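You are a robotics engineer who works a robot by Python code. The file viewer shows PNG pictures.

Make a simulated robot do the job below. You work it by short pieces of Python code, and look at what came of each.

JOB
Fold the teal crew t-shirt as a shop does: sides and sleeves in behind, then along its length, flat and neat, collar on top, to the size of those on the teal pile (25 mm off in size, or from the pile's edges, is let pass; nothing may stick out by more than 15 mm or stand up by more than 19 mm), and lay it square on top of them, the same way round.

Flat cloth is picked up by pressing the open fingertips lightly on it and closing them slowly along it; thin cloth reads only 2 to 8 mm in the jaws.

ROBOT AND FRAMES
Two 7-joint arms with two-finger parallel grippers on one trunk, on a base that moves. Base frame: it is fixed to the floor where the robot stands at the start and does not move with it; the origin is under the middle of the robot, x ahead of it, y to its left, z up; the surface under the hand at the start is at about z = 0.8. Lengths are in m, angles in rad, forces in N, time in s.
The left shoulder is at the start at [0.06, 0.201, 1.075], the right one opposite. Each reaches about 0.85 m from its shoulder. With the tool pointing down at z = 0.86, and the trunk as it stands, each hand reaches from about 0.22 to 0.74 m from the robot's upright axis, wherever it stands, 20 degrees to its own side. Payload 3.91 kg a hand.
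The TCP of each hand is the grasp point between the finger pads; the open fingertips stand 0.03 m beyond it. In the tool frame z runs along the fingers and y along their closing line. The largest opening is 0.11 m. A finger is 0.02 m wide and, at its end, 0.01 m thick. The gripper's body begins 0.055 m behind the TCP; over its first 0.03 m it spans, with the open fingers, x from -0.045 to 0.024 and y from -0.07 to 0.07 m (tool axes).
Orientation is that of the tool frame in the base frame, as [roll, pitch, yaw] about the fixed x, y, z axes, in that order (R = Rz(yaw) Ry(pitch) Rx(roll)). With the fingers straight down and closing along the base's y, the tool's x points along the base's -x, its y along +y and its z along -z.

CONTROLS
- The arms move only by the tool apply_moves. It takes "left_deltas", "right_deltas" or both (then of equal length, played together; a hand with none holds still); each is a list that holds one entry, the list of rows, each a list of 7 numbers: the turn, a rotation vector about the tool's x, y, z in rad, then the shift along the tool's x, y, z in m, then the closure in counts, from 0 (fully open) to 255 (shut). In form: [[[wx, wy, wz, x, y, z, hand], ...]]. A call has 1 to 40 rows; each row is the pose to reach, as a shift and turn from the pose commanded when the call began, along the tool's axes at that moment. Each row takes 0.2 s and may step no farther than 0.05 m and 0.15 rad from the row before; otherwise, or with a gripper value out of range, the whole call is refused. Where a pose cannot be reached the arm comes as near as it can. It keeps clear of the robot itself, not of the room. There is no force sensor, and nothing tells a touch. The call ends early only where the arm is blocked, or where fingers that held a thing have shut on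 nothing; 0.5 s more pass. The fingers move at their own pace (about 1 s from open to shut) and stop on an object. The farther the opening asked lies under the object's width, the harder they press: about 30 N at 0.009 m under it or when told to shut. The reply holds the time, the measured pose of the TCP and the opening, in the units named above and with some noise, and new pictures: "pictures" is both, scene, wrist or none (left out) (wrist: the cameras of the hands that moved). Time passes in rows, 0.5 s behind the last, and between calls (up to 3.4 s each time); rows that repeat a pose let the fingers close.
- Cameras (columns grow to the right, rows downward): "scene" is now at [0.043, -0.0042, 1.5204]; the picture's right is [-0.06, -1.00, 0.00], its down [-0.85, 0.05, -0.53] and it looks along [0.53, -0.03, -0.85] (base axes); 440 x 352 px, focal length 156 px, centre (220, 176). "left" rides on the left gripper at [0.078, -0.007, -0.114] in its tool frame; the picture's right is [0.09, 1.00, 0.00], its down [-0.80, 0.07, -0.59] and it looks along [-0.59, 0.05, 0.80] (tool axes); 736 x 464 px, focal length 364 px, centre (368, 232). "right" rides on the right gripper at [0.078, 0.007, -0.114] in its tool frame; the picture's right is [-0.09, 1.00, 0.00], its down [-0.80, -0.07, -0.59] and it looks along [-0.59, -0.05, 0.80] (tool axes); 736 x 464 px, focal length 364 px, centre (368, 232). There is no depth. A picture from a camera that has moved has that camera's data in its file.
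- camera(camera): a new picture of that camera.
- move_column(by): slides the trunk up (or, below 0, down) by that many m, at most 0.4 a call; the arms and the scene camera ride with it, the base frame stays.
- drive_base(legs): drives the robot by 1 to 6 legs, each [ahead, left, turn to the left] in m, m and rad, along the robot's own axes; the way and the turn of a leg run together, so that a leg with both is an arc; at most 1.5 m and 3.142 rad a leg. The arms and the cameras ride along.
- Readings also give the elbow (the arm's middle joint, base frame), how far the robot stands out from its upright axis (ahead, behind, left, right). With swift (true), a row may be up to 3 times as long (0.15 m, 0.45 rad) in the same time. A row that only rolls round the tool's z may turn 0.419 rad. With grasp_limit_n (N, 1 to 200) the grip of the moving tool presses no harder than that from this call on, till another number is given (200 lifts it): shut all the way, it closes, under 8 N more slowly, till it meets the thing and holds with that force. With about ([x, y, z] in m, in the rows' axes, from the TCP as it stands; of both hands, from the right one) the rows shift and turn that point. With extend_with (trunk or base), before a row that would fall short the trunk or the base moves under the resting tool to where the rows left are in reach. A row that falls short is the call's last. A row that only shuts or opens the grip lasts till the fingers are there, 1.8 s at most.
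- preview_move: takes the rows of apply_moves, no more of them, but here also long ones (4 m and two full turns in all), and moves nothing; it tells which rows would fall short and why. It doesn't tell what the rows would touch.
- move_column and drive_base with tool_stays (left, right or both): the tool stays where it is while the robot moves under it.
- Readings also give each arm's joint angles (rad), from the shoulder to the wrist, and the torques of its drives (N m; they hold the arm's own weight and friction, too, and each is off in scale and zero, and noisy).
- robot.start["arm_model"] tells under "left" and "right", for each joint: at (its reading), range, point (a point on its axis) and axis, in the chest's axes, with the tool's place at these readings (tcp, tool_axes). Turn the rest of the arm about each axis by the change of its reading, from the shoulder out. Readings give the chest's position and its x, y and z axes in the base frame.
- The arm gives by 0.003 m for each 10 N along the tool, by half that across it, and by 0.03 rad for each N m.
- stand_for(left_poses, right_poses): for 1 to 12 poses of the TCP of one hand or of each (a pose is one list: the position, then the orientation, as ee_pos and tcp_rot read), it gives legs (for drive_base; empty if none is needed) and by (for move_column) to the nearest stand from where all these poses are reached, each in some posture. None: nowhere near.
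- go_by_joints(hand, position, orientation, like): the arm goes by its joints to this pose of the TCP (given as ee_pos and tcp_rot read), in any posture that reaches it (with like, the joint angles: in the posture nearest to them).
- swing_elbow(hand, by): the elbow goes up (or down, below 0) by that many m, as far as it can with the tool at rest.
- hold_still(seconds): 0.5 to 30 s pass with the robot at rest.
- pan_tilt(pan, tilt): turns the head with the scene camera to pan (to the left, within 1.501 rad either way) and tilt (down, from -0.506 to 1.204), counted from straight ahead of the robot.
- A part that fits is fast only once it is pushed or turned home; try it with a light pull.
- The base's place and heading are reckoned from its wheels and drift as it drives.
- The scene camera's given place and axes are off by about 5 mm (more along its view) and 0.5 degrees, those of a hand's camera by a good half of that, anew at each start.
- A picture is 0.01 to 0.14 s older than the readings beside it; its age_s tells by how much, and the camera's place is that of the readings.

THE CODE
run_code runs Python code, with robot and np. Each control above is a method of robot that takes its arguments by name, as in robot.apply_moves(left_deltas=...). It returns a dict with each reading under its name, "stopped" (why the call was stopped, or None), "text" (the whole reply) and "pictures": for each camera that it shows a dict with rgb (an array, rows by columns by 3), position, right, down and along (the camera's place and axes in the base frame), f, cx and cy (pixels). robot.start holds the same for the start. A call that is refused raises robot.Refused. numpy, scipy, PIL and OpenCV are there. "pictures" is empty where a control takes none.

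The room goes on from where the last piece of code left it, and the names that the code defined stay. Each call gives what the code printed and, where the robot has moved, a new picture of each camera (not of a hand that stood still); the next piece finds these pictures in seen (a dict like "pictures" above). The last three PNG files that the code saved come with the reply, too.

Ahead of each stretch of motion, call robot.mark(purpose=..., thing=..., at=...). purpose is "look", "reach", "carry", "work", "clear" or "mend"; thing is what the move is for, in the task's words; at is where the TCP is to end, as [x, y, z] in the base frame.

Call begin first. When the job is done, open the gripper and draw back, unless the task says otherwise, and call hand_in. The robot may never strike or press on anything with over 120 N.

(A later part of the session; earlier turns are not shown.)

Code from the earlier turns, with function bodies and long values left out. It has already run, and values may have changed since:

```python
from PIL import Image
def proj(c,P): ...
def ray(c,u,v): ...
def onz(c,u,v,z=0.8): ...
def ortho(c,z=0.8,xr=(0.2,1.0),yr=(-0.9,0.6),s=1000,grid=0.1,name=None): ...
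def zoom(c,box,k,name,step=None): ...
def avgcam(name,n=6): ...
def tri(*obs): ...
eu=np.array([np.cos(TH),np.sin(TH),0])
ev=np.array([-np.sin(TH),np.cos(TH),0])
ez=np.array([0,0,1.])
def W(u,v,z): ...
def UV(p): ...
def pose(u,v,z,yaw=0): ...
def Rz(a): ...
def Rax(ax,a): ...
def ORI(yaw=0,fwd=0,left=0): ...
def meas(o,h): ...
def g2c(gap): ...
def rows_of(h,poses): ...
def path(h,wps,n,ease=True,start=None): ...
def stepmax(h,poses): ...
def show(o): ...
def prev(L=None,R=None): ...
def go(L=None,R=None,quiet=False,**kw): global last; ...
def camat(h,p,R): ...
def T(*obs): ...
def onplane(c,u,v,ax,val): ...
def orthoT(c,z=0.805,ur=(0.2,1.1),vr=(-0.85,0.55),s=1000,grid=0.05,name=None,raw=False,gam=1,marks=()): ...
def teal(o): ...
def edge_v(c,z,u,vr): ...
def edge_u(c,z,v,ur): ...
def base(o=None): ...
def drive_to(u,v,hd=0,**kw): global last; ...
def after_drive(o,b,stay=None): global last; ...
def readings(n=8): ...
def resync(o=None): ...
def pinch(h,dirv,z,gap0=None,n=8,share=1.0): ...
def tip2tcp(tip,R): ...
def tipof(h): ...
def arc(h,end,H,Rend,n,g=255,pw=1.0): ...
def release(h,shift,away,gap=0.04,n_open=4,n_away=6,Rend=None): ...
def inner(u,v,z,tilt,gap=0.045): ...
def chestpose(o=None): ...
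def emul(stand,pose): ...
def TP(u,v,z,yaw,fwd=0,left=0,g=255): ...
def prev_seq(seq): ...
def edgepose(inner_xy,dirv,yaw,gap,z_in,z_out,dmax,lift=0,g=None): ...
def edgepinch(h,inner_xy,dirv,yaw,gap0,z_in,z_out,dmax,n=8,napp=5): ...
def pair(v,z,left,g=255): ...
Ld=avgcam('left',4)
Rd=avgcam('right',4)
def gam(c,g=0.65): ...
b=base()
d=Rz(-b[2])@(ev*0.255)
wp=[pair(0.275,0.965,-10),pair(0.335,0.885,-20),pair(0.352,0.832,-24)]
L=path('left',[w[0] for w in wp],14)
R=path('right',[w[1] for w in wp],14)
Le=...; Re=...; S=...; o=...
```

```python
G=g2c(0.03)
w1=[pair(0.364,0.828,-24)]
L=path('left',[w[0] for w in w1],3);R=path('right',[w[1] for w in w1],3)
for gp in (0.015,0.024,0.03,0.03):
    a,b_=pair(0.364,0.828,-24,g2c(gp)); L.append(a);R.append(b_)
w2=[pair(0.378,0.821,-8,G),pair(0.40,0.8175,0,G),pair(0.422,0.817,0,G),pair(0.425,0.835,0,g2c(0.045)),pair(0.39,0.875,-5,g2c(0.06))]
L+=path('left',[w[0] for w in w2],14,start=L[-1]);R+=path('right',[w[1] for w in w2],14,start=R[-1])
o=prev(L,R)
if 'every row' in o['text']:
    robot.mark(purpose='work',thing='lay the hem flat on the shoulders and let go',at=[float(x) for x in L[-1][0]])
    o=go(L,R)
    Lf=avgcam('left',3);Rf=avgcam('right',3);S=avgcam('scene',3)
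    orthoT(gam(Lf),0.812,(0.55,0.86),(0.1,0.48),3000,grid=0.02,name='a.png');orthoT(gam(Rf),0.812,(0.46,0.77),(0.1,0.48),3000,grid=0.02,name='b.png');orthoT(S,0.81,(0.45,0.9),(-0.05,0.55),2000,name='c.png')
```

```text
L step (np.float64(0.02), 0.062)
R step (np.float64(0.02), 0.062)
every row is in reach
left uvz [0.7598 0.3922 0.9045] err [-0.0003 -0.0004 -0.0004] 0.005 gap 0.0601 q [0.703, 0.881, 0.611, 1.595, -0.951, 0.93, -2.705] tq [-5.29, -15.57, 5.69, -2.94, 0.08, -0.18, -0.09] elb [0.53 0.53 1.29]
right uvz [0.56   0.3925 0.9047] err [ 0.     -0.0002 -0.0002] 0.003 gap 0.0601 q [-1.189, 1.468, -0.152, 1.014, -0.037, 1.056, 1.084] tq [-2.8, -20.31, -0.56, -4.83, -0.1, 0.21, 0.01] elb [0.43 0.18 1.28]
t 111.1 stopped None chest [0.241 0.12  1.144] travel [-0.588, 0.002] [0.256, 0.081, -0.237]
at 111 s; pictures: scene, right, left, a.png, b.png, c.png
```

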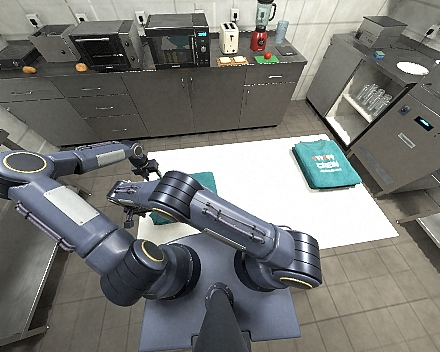

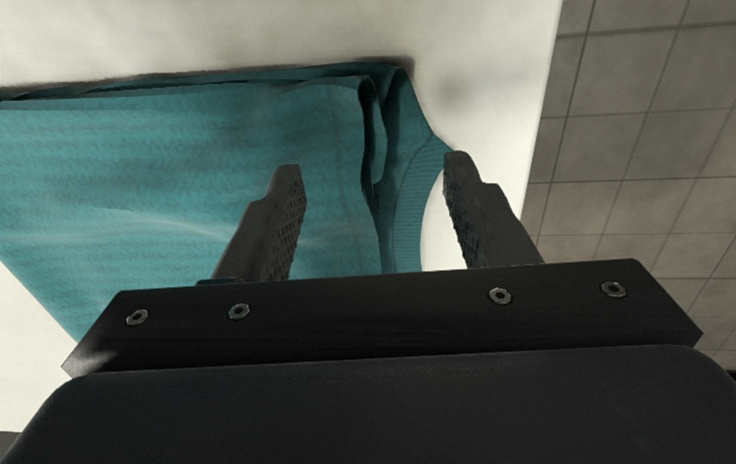

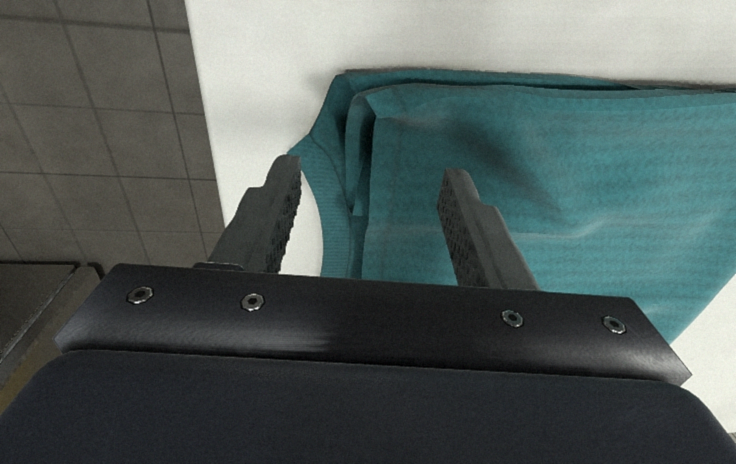

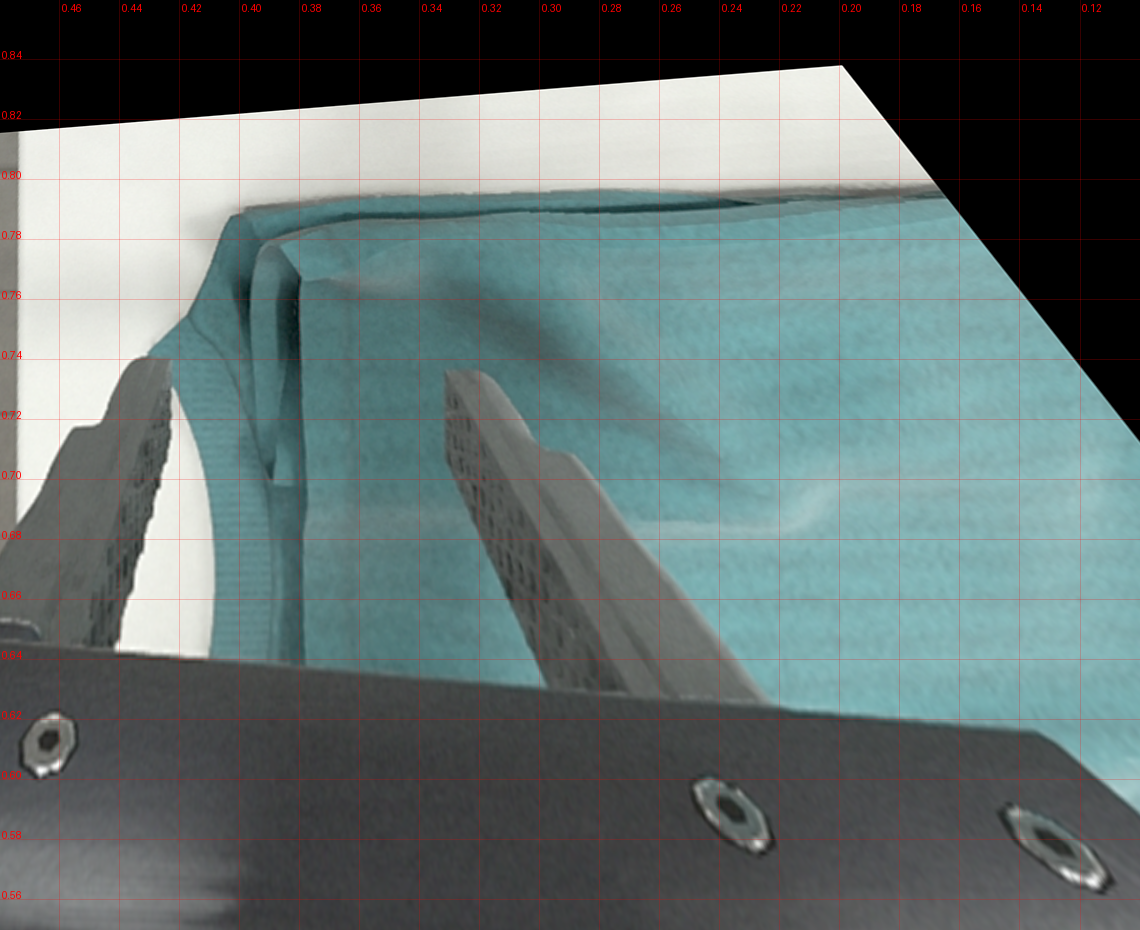

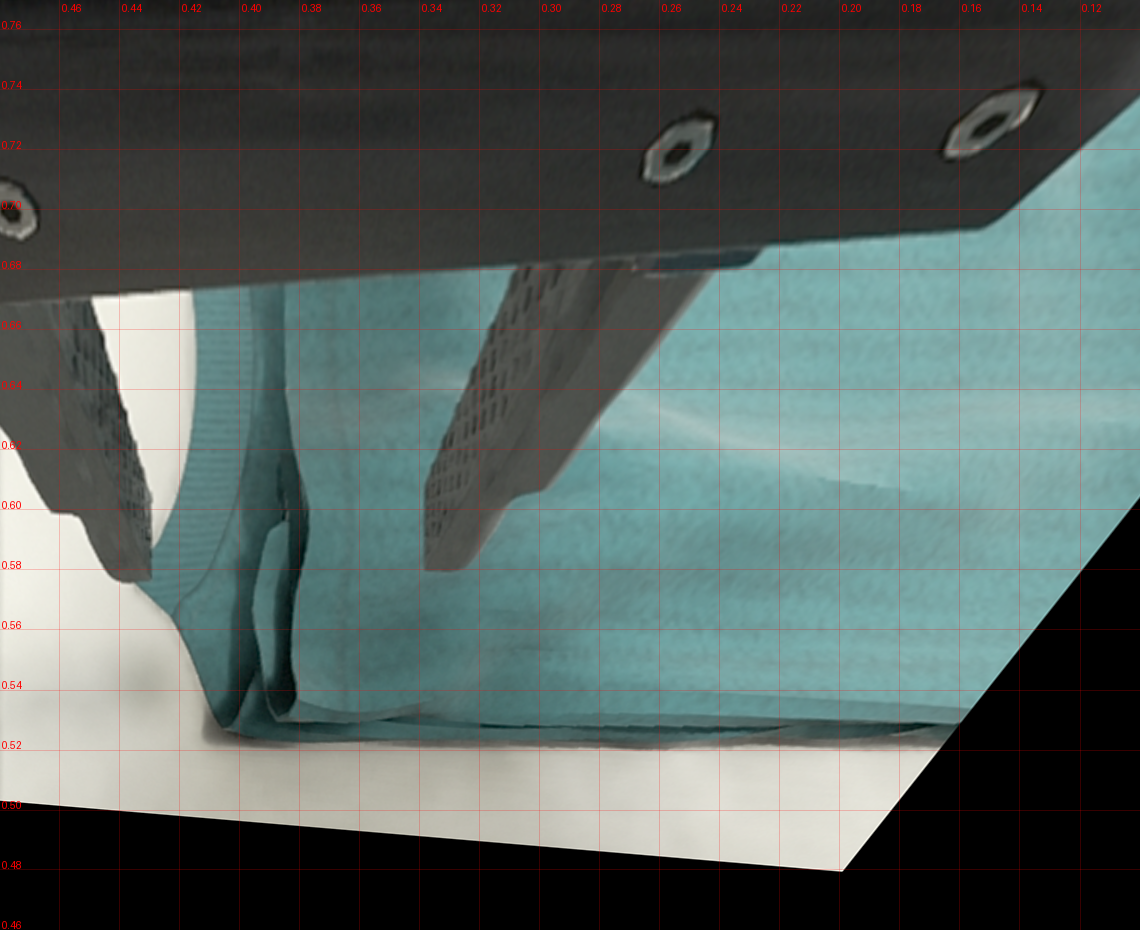

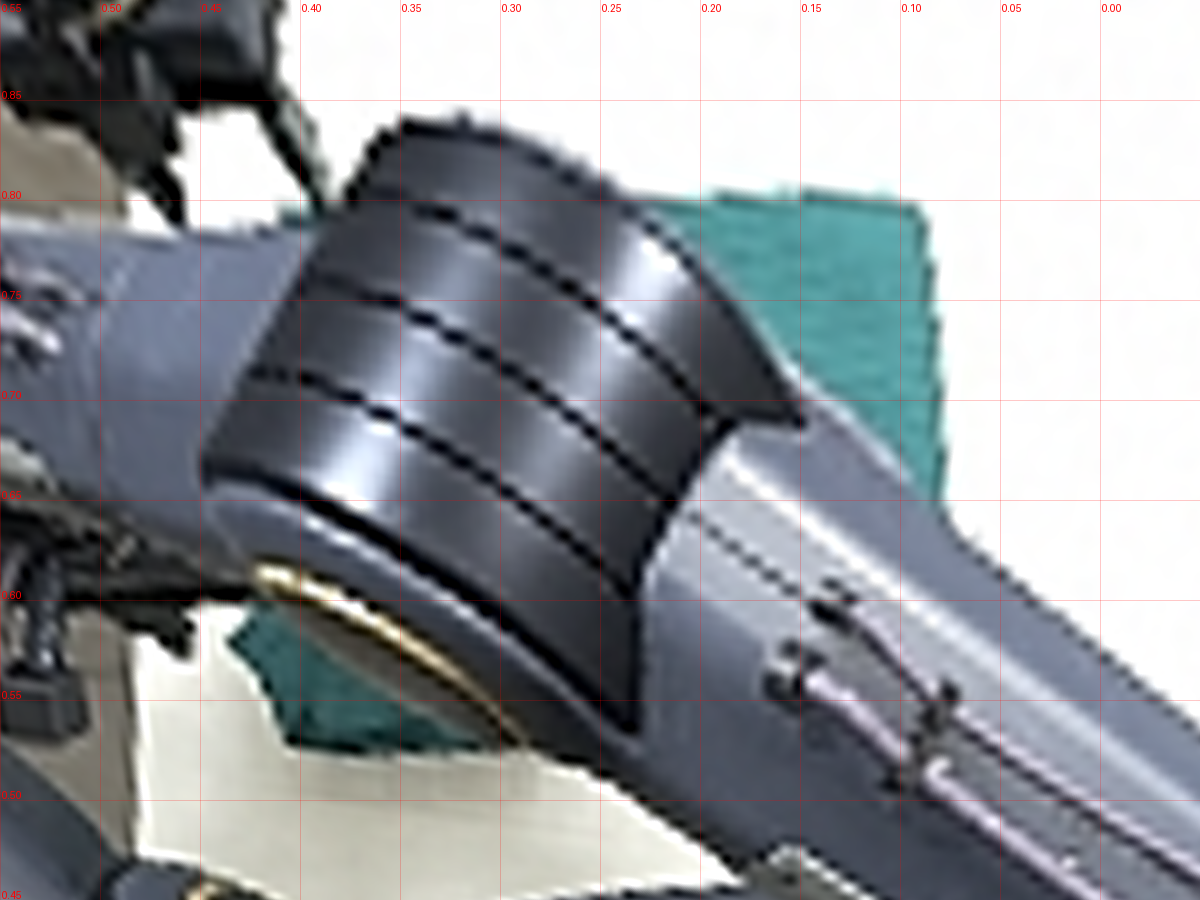

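```python
HS=0.107
def PR(u,v,z,phi,t,g=255,hs=None):
    "both hands about the centre (u,v), fingertips at z; phi = way of travel; t = lean into the way of travel"
    hs=hs or HS; a=np.radians(phi); d=np.cos(a)*eu+np.sin(a)*ev; n=np.cross(ez,d); out=[]
    for sg in (1,-1):
        R=Rax(np.cross(d,ez),-np.radians(t))@ORI(phi-90*sg)
        out.append((tip2tcp(W(u,v,z)+n*hs*sg,R),R,g))
    return tuple(out)
Bn=(0.241,0.12,-4.7);C=(0.33,-0.42,-6)
lift=[PR(0.658,0.325,0.885,-90,-15),PR(0.658,0.225,0.995,-90,-5),PR(0.652,0.105,1.092,-88,0),PR(0.58,0.02,1.148,-50,0),PR(0.475,-0.06,1.16,0,0)]
lay=[PR(0.555,-0.605,1.16,-1.5,0),PR(0.555,-0.605,1.11,-1.5,0),PR(0.64,-0.607,1.06,-1.5,8),PR(0.76,-0.61,0.96,-1.5,18),PR(0.862,-0.612,0.882,-1.5,26),PR(0.90,-0.612,0.875,-1.5,8),PR(0.95,-0.612,0.872,-1.5,-4)]
seq=[(Bn,*PR(0.658,0.388,0.804,-90,-9)),(Bn,*PR(0.658,0.363,0.806,-90,-22))]+[(Bn,*w) for w in lift]+[(C,*w) for w in lay]
o=prev_seq(seq)
orthoT(avgcam('scene',4),0.853,(0.5,1.0),(-0.85,-0.35),1500,name='c.png')
```

```text
every row is in reach
at 111 s; pictures: scene, c.png
```

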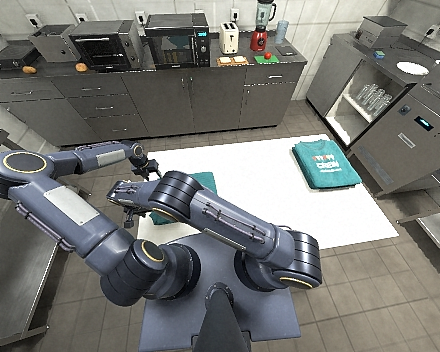

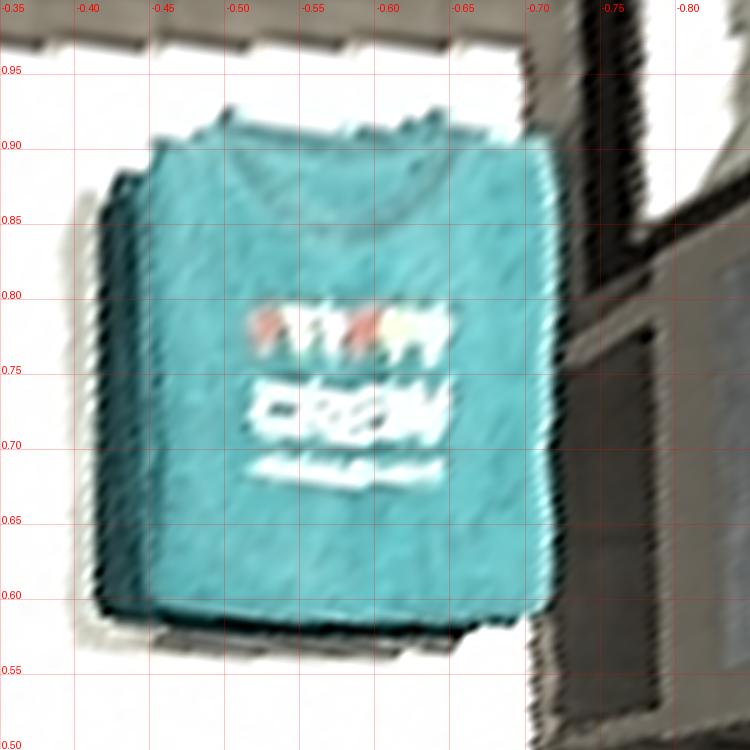

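```python
L=edgepinch('left',W(0.765,0.357,0),-ev,-180,0.062,0.808,0.7985,22,n=10,napp=7)
R=edgepinch('right',W(0.551,0.357,0),-ev,0,0.062,0.808,0.7985,22,n=10,napp=7)
o=prev(L[:7],R[:7])
if 'every row' in o['text']:
    robot.mark(purpose='reach',thing='collar end of the folded t-shirt, both shoulders',at=[float(x) for x in L[-1][0]])
    o=go(L[:7],R[:7])
    Lg=avgcam('left',3);Rg=avgcam('right',3)
    zoom(gam(Lg),(240,60,520,280),4,'a.png',100);zoom(gam(Rg),(240,60,520,280),4,'b.png',100)
```

```text
L step (np.float64(0.013), 0.015)
R step (np.float64(0.013), 0.015)
every row is in reach
left uvz [0.7651 0.3919 0.8357] err [ 0.     -0.0003  0.0028] 0.006 gap 0.0601 q [0.735, 1.045, 0.565, 1.515, -0.988, 0.822, -2.756] tq [-4.86, -14.03, 4.01, -1.6, 0.01, -0.53, -0.06] elb [0.55 0.54 1.24]
right uvz [0.551  0.3914 0.8366] err [-0.0001 -0.0009  0.0037] 0.003 gap 0.0611 q [-1.194, 1.642, -0.162, 0.904, -0.045, 1.056, 1.117] tq [-2.54, -16.22, 0.74, -4.5, 0.21, -1.06, 0.0] elb [0.43 0.2  1.23]
t 113.1 stopped None chest [0.24  0.119 1.144] travel [-0.588, 0.002] [0.2559, 0.0809, -0.237]
at 113 s; pictures: scene, right, left, a.png, b.png
```

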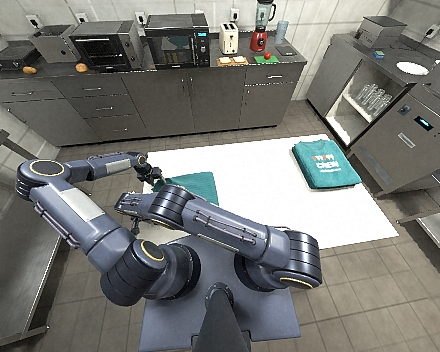

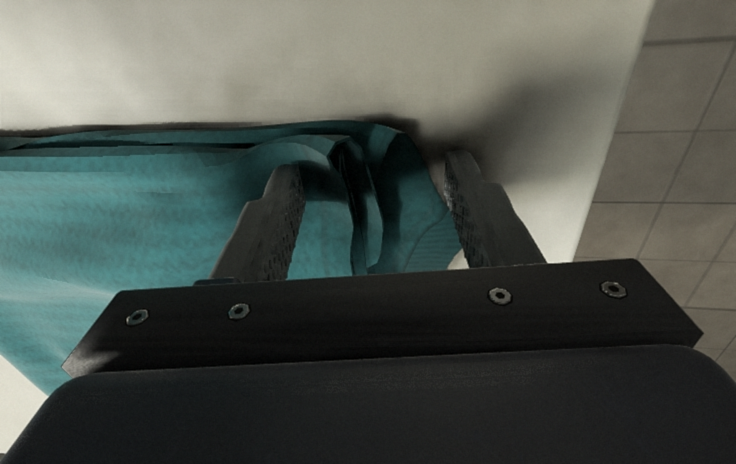

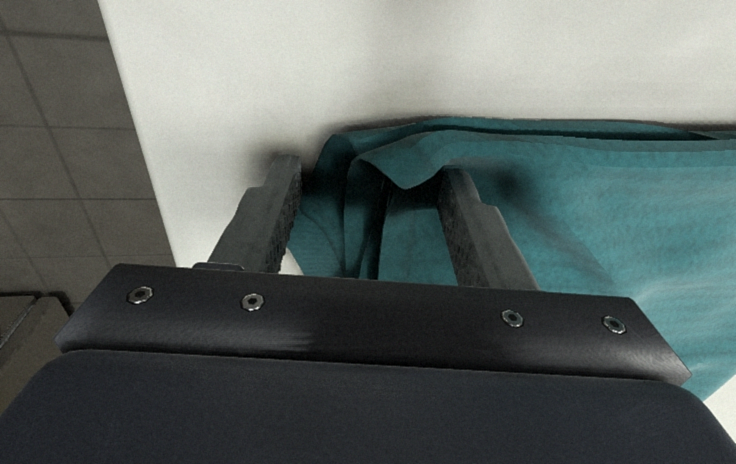

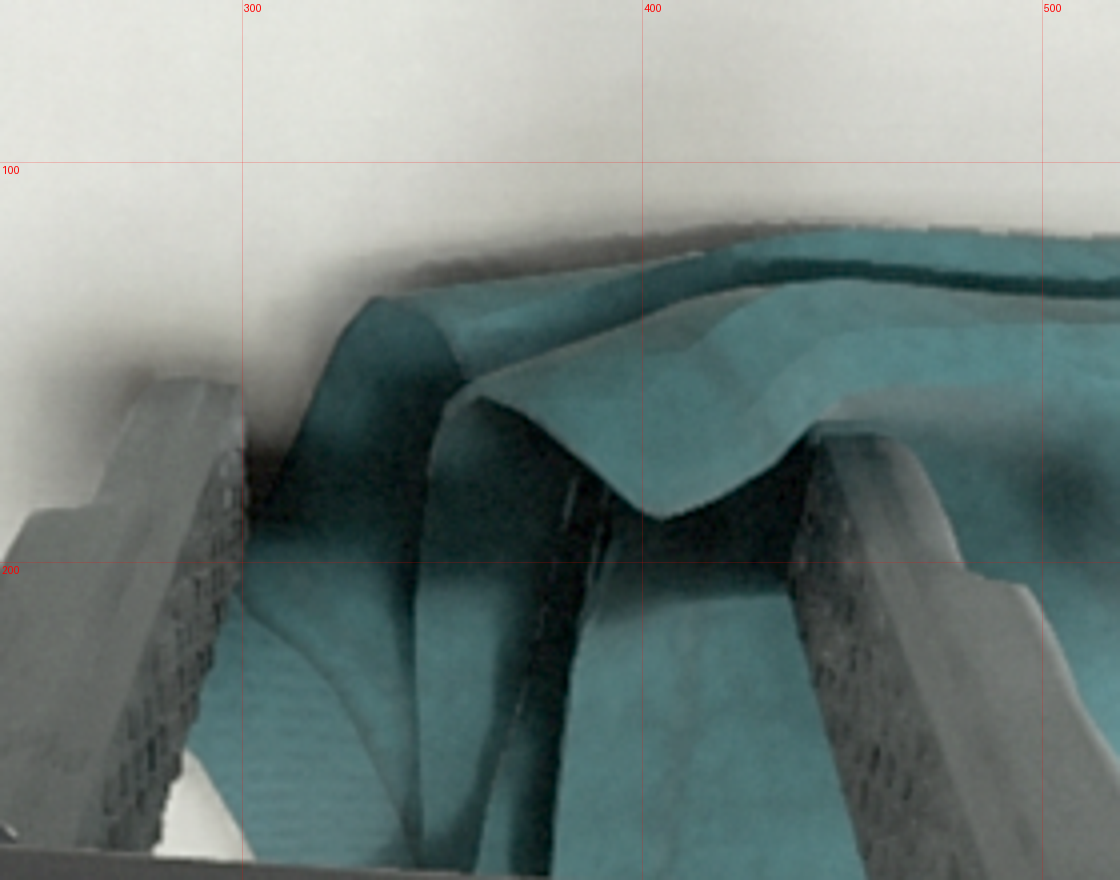

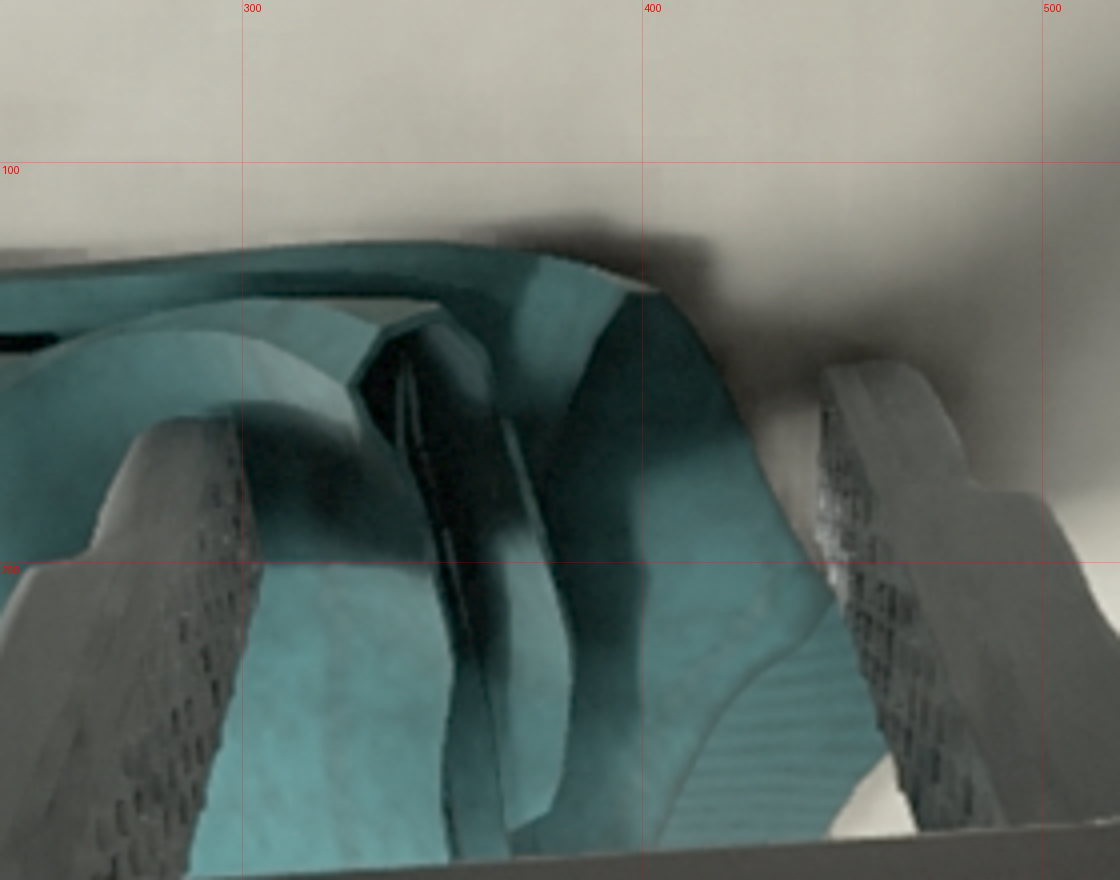

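```python
o=go(L[7:],R[7:])
Lg=avgcam('left',3);Rg=avgcam('right',3)
zoom(gam(Lg),(240,60,520,280),4,'a.png',100);zoom(gam(Rg),(240,60,520,280),4,'b.png',100)
```

```text
left uvz [0.7655 0.3722 0.8375] err [0.0005 0.0002 0.0032] 0.005 gap 0.0096 q [0.867, 1.117, 0.712, 1.475, -0.833, 0.843, -2.951] tq [-4.28, -13.55, 4.57, -1.38, -0.1, -0.43, -0.1] elb [0.53 0.57 1.2 ]
right uvz [0.552  0.3732 0.8381] err [0.0012 0.0011 0.0038] 0.005 gap 0.0093 q [-1.218, 1.756, -0.211, 0.7, -0.084, 1.361, 1.141] tq [-1.99, -16.34, -0.37, -2.87, 0.02, -0.06, -0.04] elb [0.42 0.22 1.19]
t 115.6 stopped None chest [0.24  0.12  1.144] travel [-0.588, 0.002] [0.256, 0.0809, -0.237]
at 116 s; pictures: scene, right, left, a.png, b.png
```

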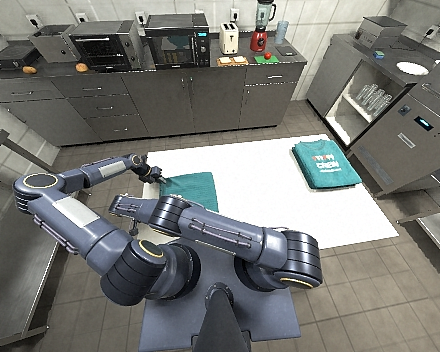

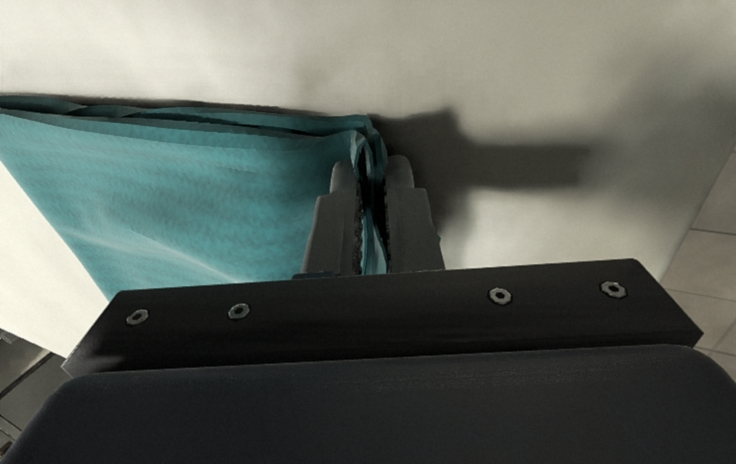

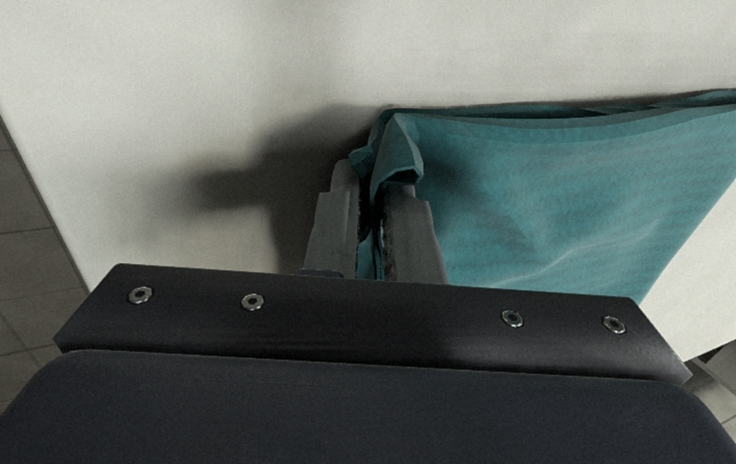

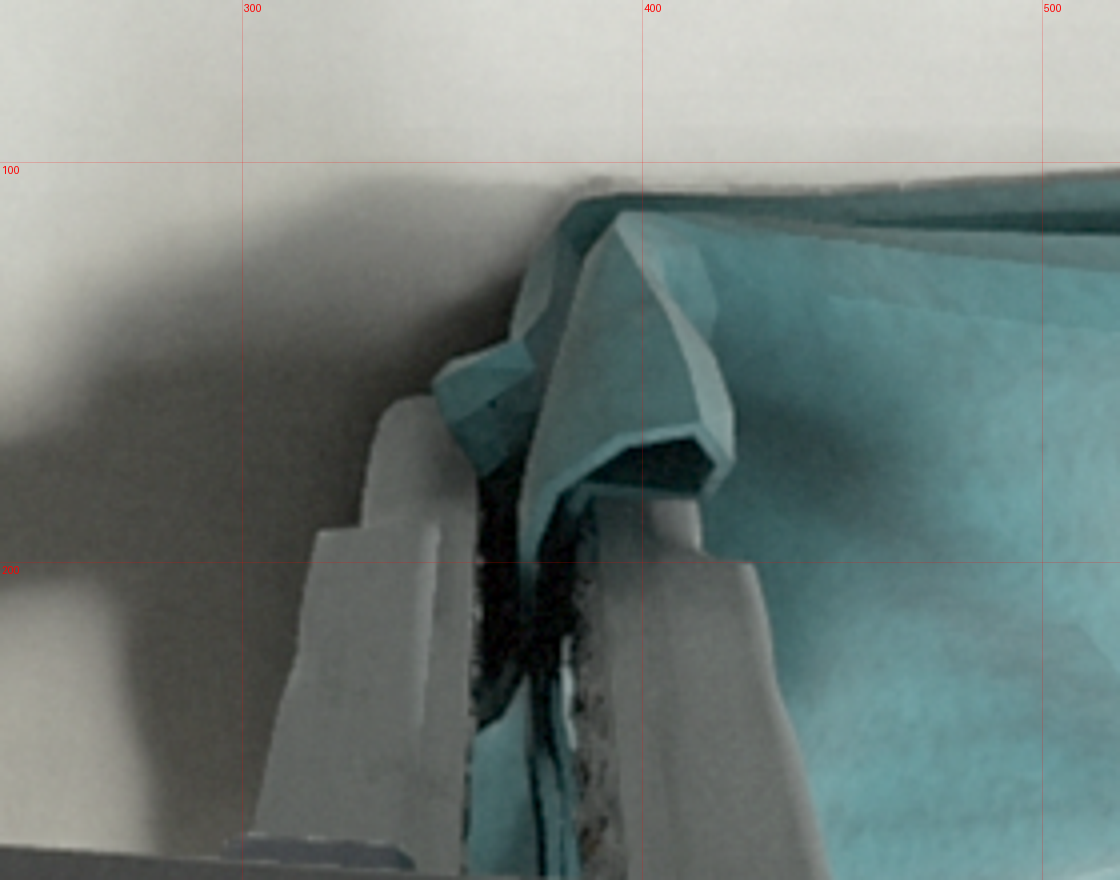

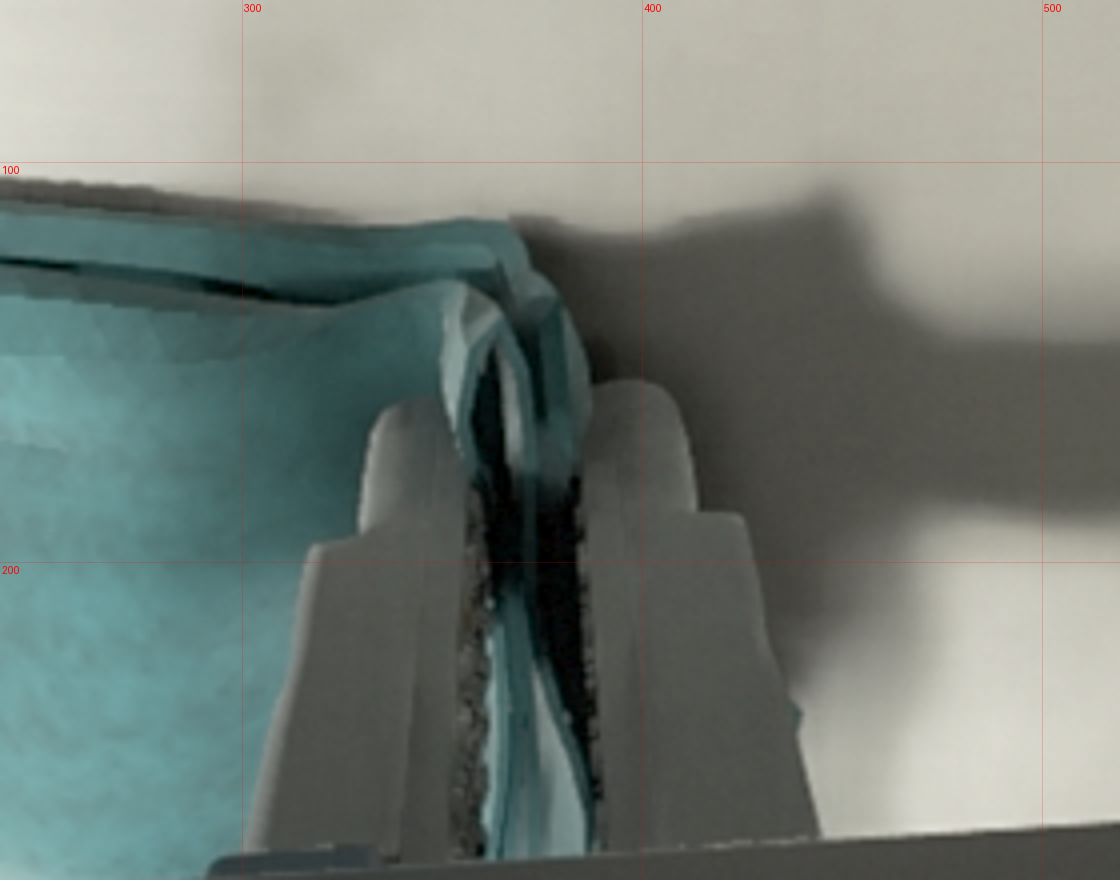

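```python
w=[PR(0.658,0.345,0.845,-90,-20),PR(0.658,0.315,0.895,-90,-14)]
L=path('left',[x[0] for x in w],7);R=path('right',[x[1] for x in w],7)
o=prev(L,R)
if 'every row' in o['text']:
    robot.mark(purpose='carry',thing='folded t-shirt, turned over, onto the teal pile',at=[float(x) for x in W(0.875,-0.5,0.905)])
    o=go(L,R)
    Lg=avgcam('left',2);Rg=avgcam('right',2)
    zoom(gam(Lg),(240,20,560,280),4,'a.png',100);zoom(gam(Rg),(200,20,520,280),4,'b.png',100)
```

```text
L step (np.float64(0.018), 0.032)
R step (np.float64(0.018), 0.032)
every row is in reach
left uvz [0.7648 0.3217 0.9242] err [-0.0003 -0.0005  0.0001] 0.003 gap 0.0093 q [0.681, 0.911, 0.717, 1.611, -0.857, 0.918, -2.67] tq [-4.74, -15.47, 6.03, -2.78, 0.1, -0.53, -0.1] elb [0.54 0.52 1.28]
right uvz [0.5512 0.3223 0.9237] err [ 0.0002 -0.     -0.0004] 0.007 gap 0.0084 q [-1.216, 1.347, -0.204, 1.232, -0.082, 1.103, 1.086] tq [-2.69, -18.56, -0.36, -4.34, -0.05, 0.46, 0.0] elb [0.42 0.17 1.32]
t 117.5 stopped None chest [0.241 0.12  1.143] travel [-0.588, 0.002] [0.256, 0.081, -0.237]
at 118 s; pictures: scene, right, left, a.png, b.png
```

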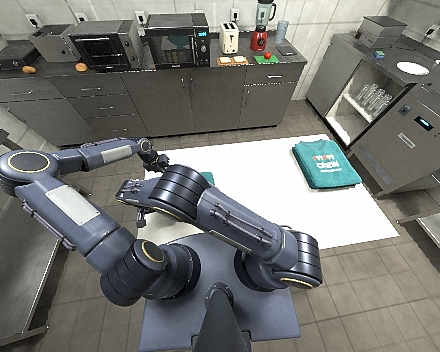

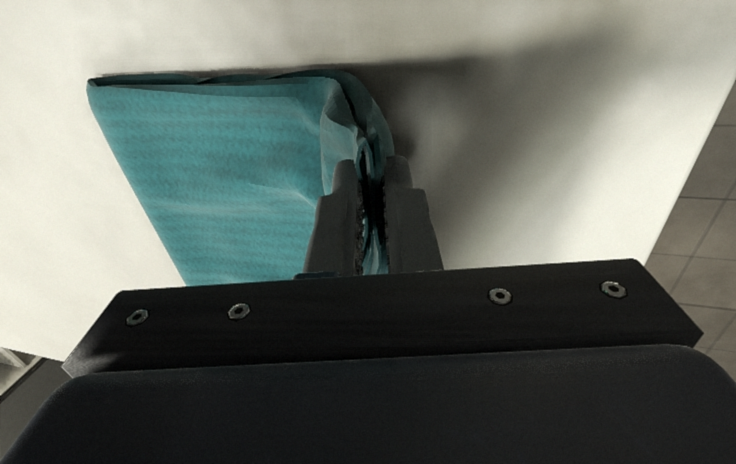

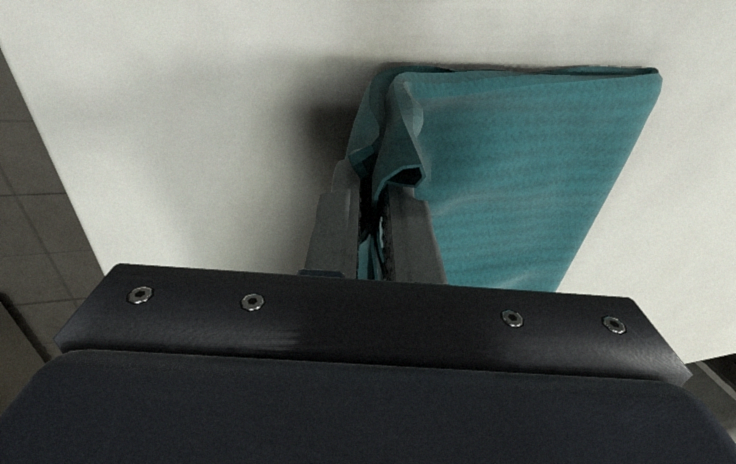

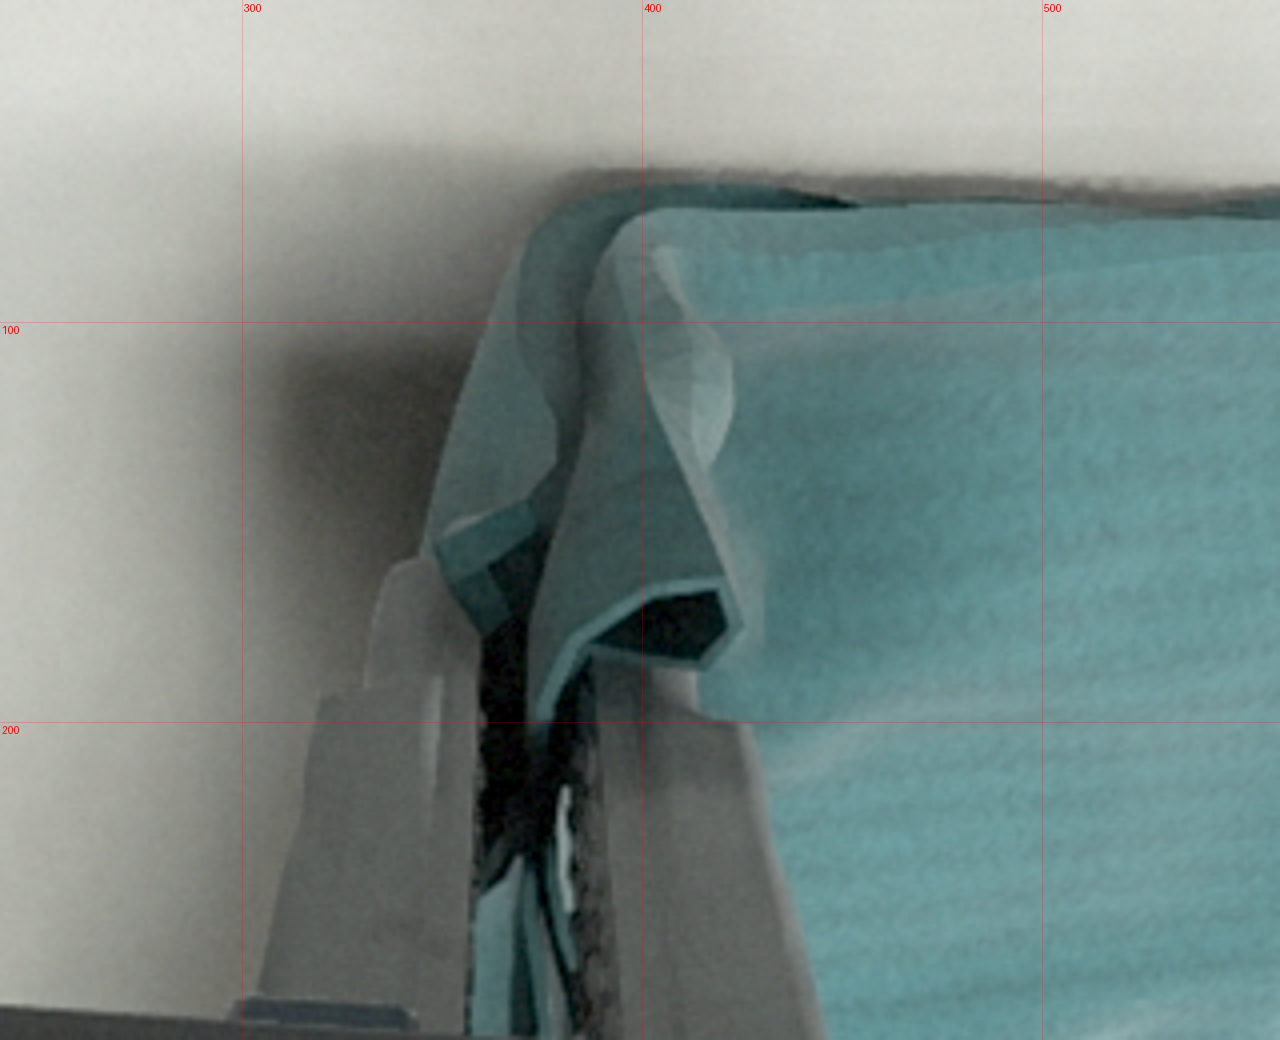

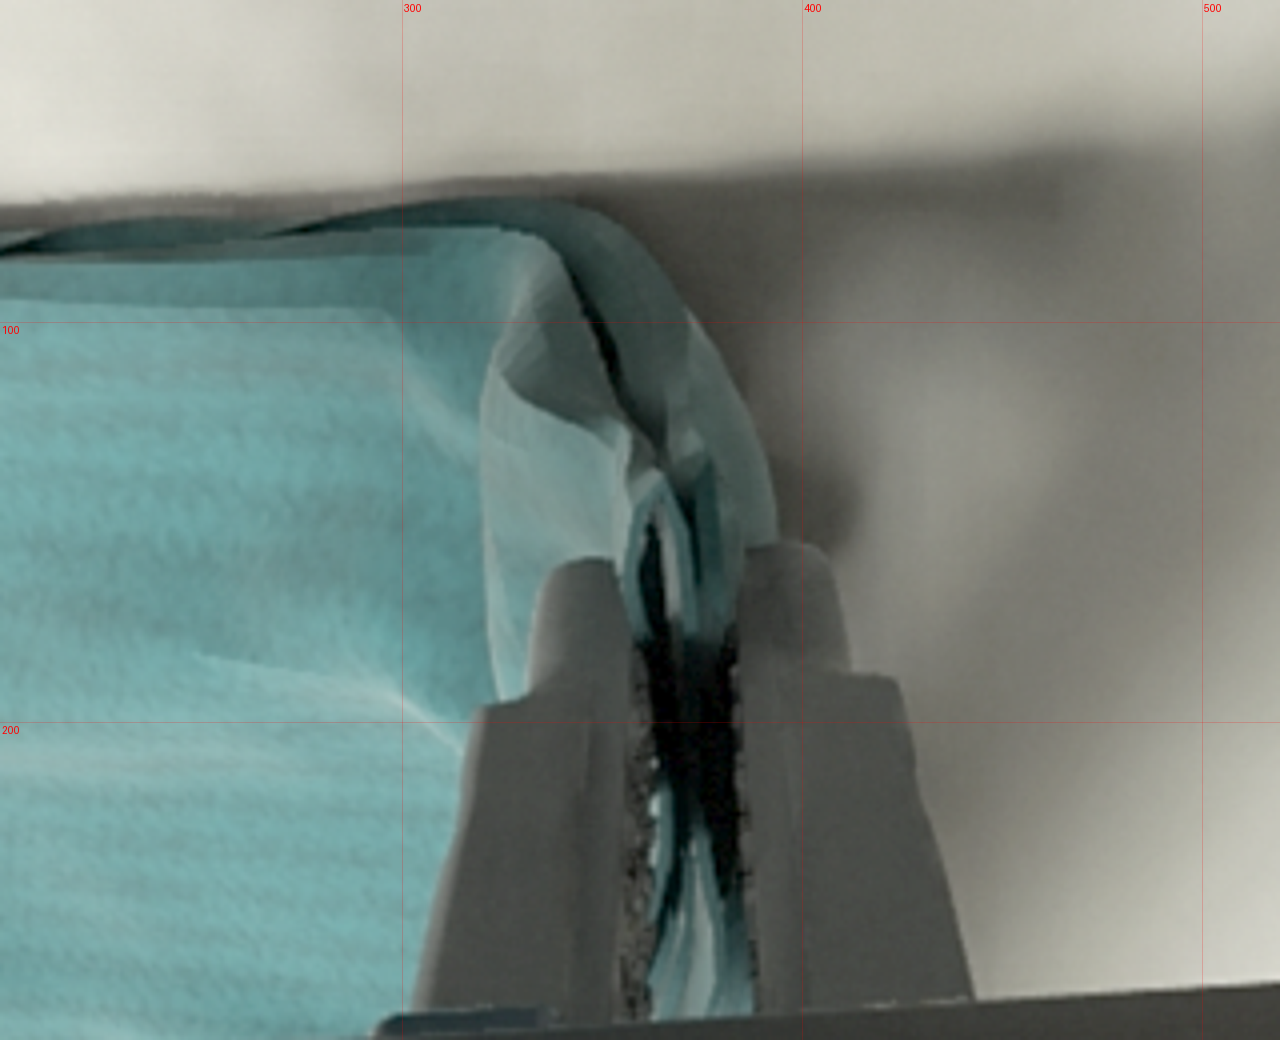

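```python
from scipy.interpolate import PchipInterpolator
def ppath(pts,n,ease=0.45):
    "pts: (u,v,z,phi,t,grip); the first is the present state"
    pts=np.array(pts,float); d=[0]
    for a,b in zip(pts[:-1],pts[1:]):
        d.append(d[-1]+max(np.linalg.norm(b[:3]-a[:3])/0.05+abs(b[3]-a[3])/40,abs(b[3]-a[3])/8.6*0.7,abs(b[4]-a[4])/8.6*0.7,0.3))
    d=np.array(d)/d[-1]; t=np.arange(1,n+1)/n; t=np.clip((1-ease)*t+ease*(0.5-0.5*np.cos(np.pi*t)),0,1)
    X=PchipInterpolator(d,pts)(t); P=[PR(*x[:5],g=float(np.clip(x[5],0,255))) for x in X]
    return [p[0] for p in P],[p[1] for p in P]
L,R=ppath([(0.658,0.315,0.895,-90,-14,255),(0.658,0.222,0.997,-90,-5,255),(0.652,0.105,1.094,-87,0,255),(0.58,0.025,1.15,-50,0,255),(0.477,-0.06,1.165,0,0,255)],26)
o=prev(L,R)
if 'every row' in o['text']:
    o=go(L,R,pictures='scene')
    if not o['stopped'] and min(o['left_finger_gap'],o['right_finger_gap'])>0.005:
        Image.fromarray(o['pictures']['scene']['rgb']).resize((880,704),Image.BICUBIC).save('c.png')
        o=drive_to(*C); resync()
        Lh=avgcam('left',2);Rh=avgcam('right',2);Sh=avgcam('scene',2)
        orthoT(Lh,0.853,(0.4,1.0),(-0.85,-0.35),1800,grid=0.02,name='a.png');orthoT(Rh,0.853,(0.4,1.0),(-0.85,-0.35),1800,grid=0.02,name='b.png')
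```

```text
L step (np.float64(0.031), 0.154)
R step (np.float64(0.034), 0.154)
every row is in reach
Traceback (most recent call last):
  File "code46", line 14, in <module>
    o=go(L,R,pictures='scene')
  File "code7", line 51, in go
    o=robot.apply_moves(**kw); last=o
Refused: row 16 steps farther than a row can; nothing moved
at 118 s; pictures: scene
```

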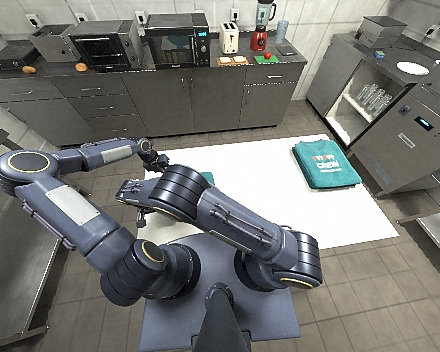

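```python
L,R=ppath([(0.658,0.315,0.895,-90,-14,255),(0.658,0.222,0.997,-90,-5,255),(0.652,0.105,1.094,-87,0,255),(0.58,0.025,1.15,-50,0,255),(0.477,-0.06,1.165,0,0,255)],29)
o=prev(L,R)
if 'every row' in o['text']:
    o=go(L,R,pictures='scene')
    if not o['stopped'] and min(o['left_finger_gap'],o['right_finger_gap'])>0.005:
        Image.fromarray(o['pictures']['scene']['rgb']).resize((880,704),Image.BICUBIC).save('c.png')
        o=drive_to(*C); resync()
        Lh=avgcam('left',2);Rh=avgcam('right',2);Sh=avgcam('scene',2)
        orthoT(Lh,0.853,(0.4,1.0),(-0.85,-0.35),1800,grid=0.02,name='a.png');orthoT(Rh,0.853,(0.4,1.0),(-0.85,-0.35),1800,grid=0.02,name='b.png')
```

```text
L step (np.float64(0.028), 0.137)
R step (np.float64(0.03), 0.137)
every row is in reach
left uvz [0.4766 0.0468 1.1949] err [-0.0004 -0.0001 -0.0001] 0.004 gap 0.009 q [-0.559, 0.382, 0.634, 1.806, -0.36, 1.375, -0.162] tq [-2.51, -8.0, 2.73, -6.23, -0.07, -0.04, 0.06] elb [0.43 0.35 1.46]
right uvz [ 0.4766 -0.1669  1.1948] err [-0.0004  0.0001 -0.0002] 0.005 gap 0.0084 q [-0.956, -0.405, -0.562, 2.077, -0.525, 1.576, -1.162] tq [-0.85, 4.28, 3.1, -5.14, -0.14, 0.11, -0.14] elb [ 0.19 -0.29  1.4 ]
t 124.6 stopped None chest [0.24  0.117 1.143] travel [-0.588, 0.002] [0.256, 0.081, -0.237]
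left uvz [ 0.5603 -0.503   1.1952] err [0.0031 0.0043 0.0002] 0.004 gap 0.009 q [-0.557, 0.379, 0.634, 1.808, -0.36, 1.375, -0.164] tq [-2.81, -7.42, 2.5, -6.47, -0.16, 0.0, 0.11] elb [ 0.52 -0.2   1.46]
right uvz [ 0.5559 -0.7168  1.1951] err [0.0035 0.0044 0.0001] 0.002 gap 0.0084 q [-0.956, -0.405, -0.56, 2.077, -0.525, 1.576, -1.161] tq [-0.41, 3.44, 2.68, -5.39, -0.25, 0.05, -0.16] elb [ 0.27 -0.83  1.4 ]
t 128.3 stopped None chest [ 0.325 -0.429  1.143] travel [-0.588, 0.002] [0.2527, -0.4747, -0.259]
at 130 s; pictures: scene, right, left, c.png, a.png, b.png
```

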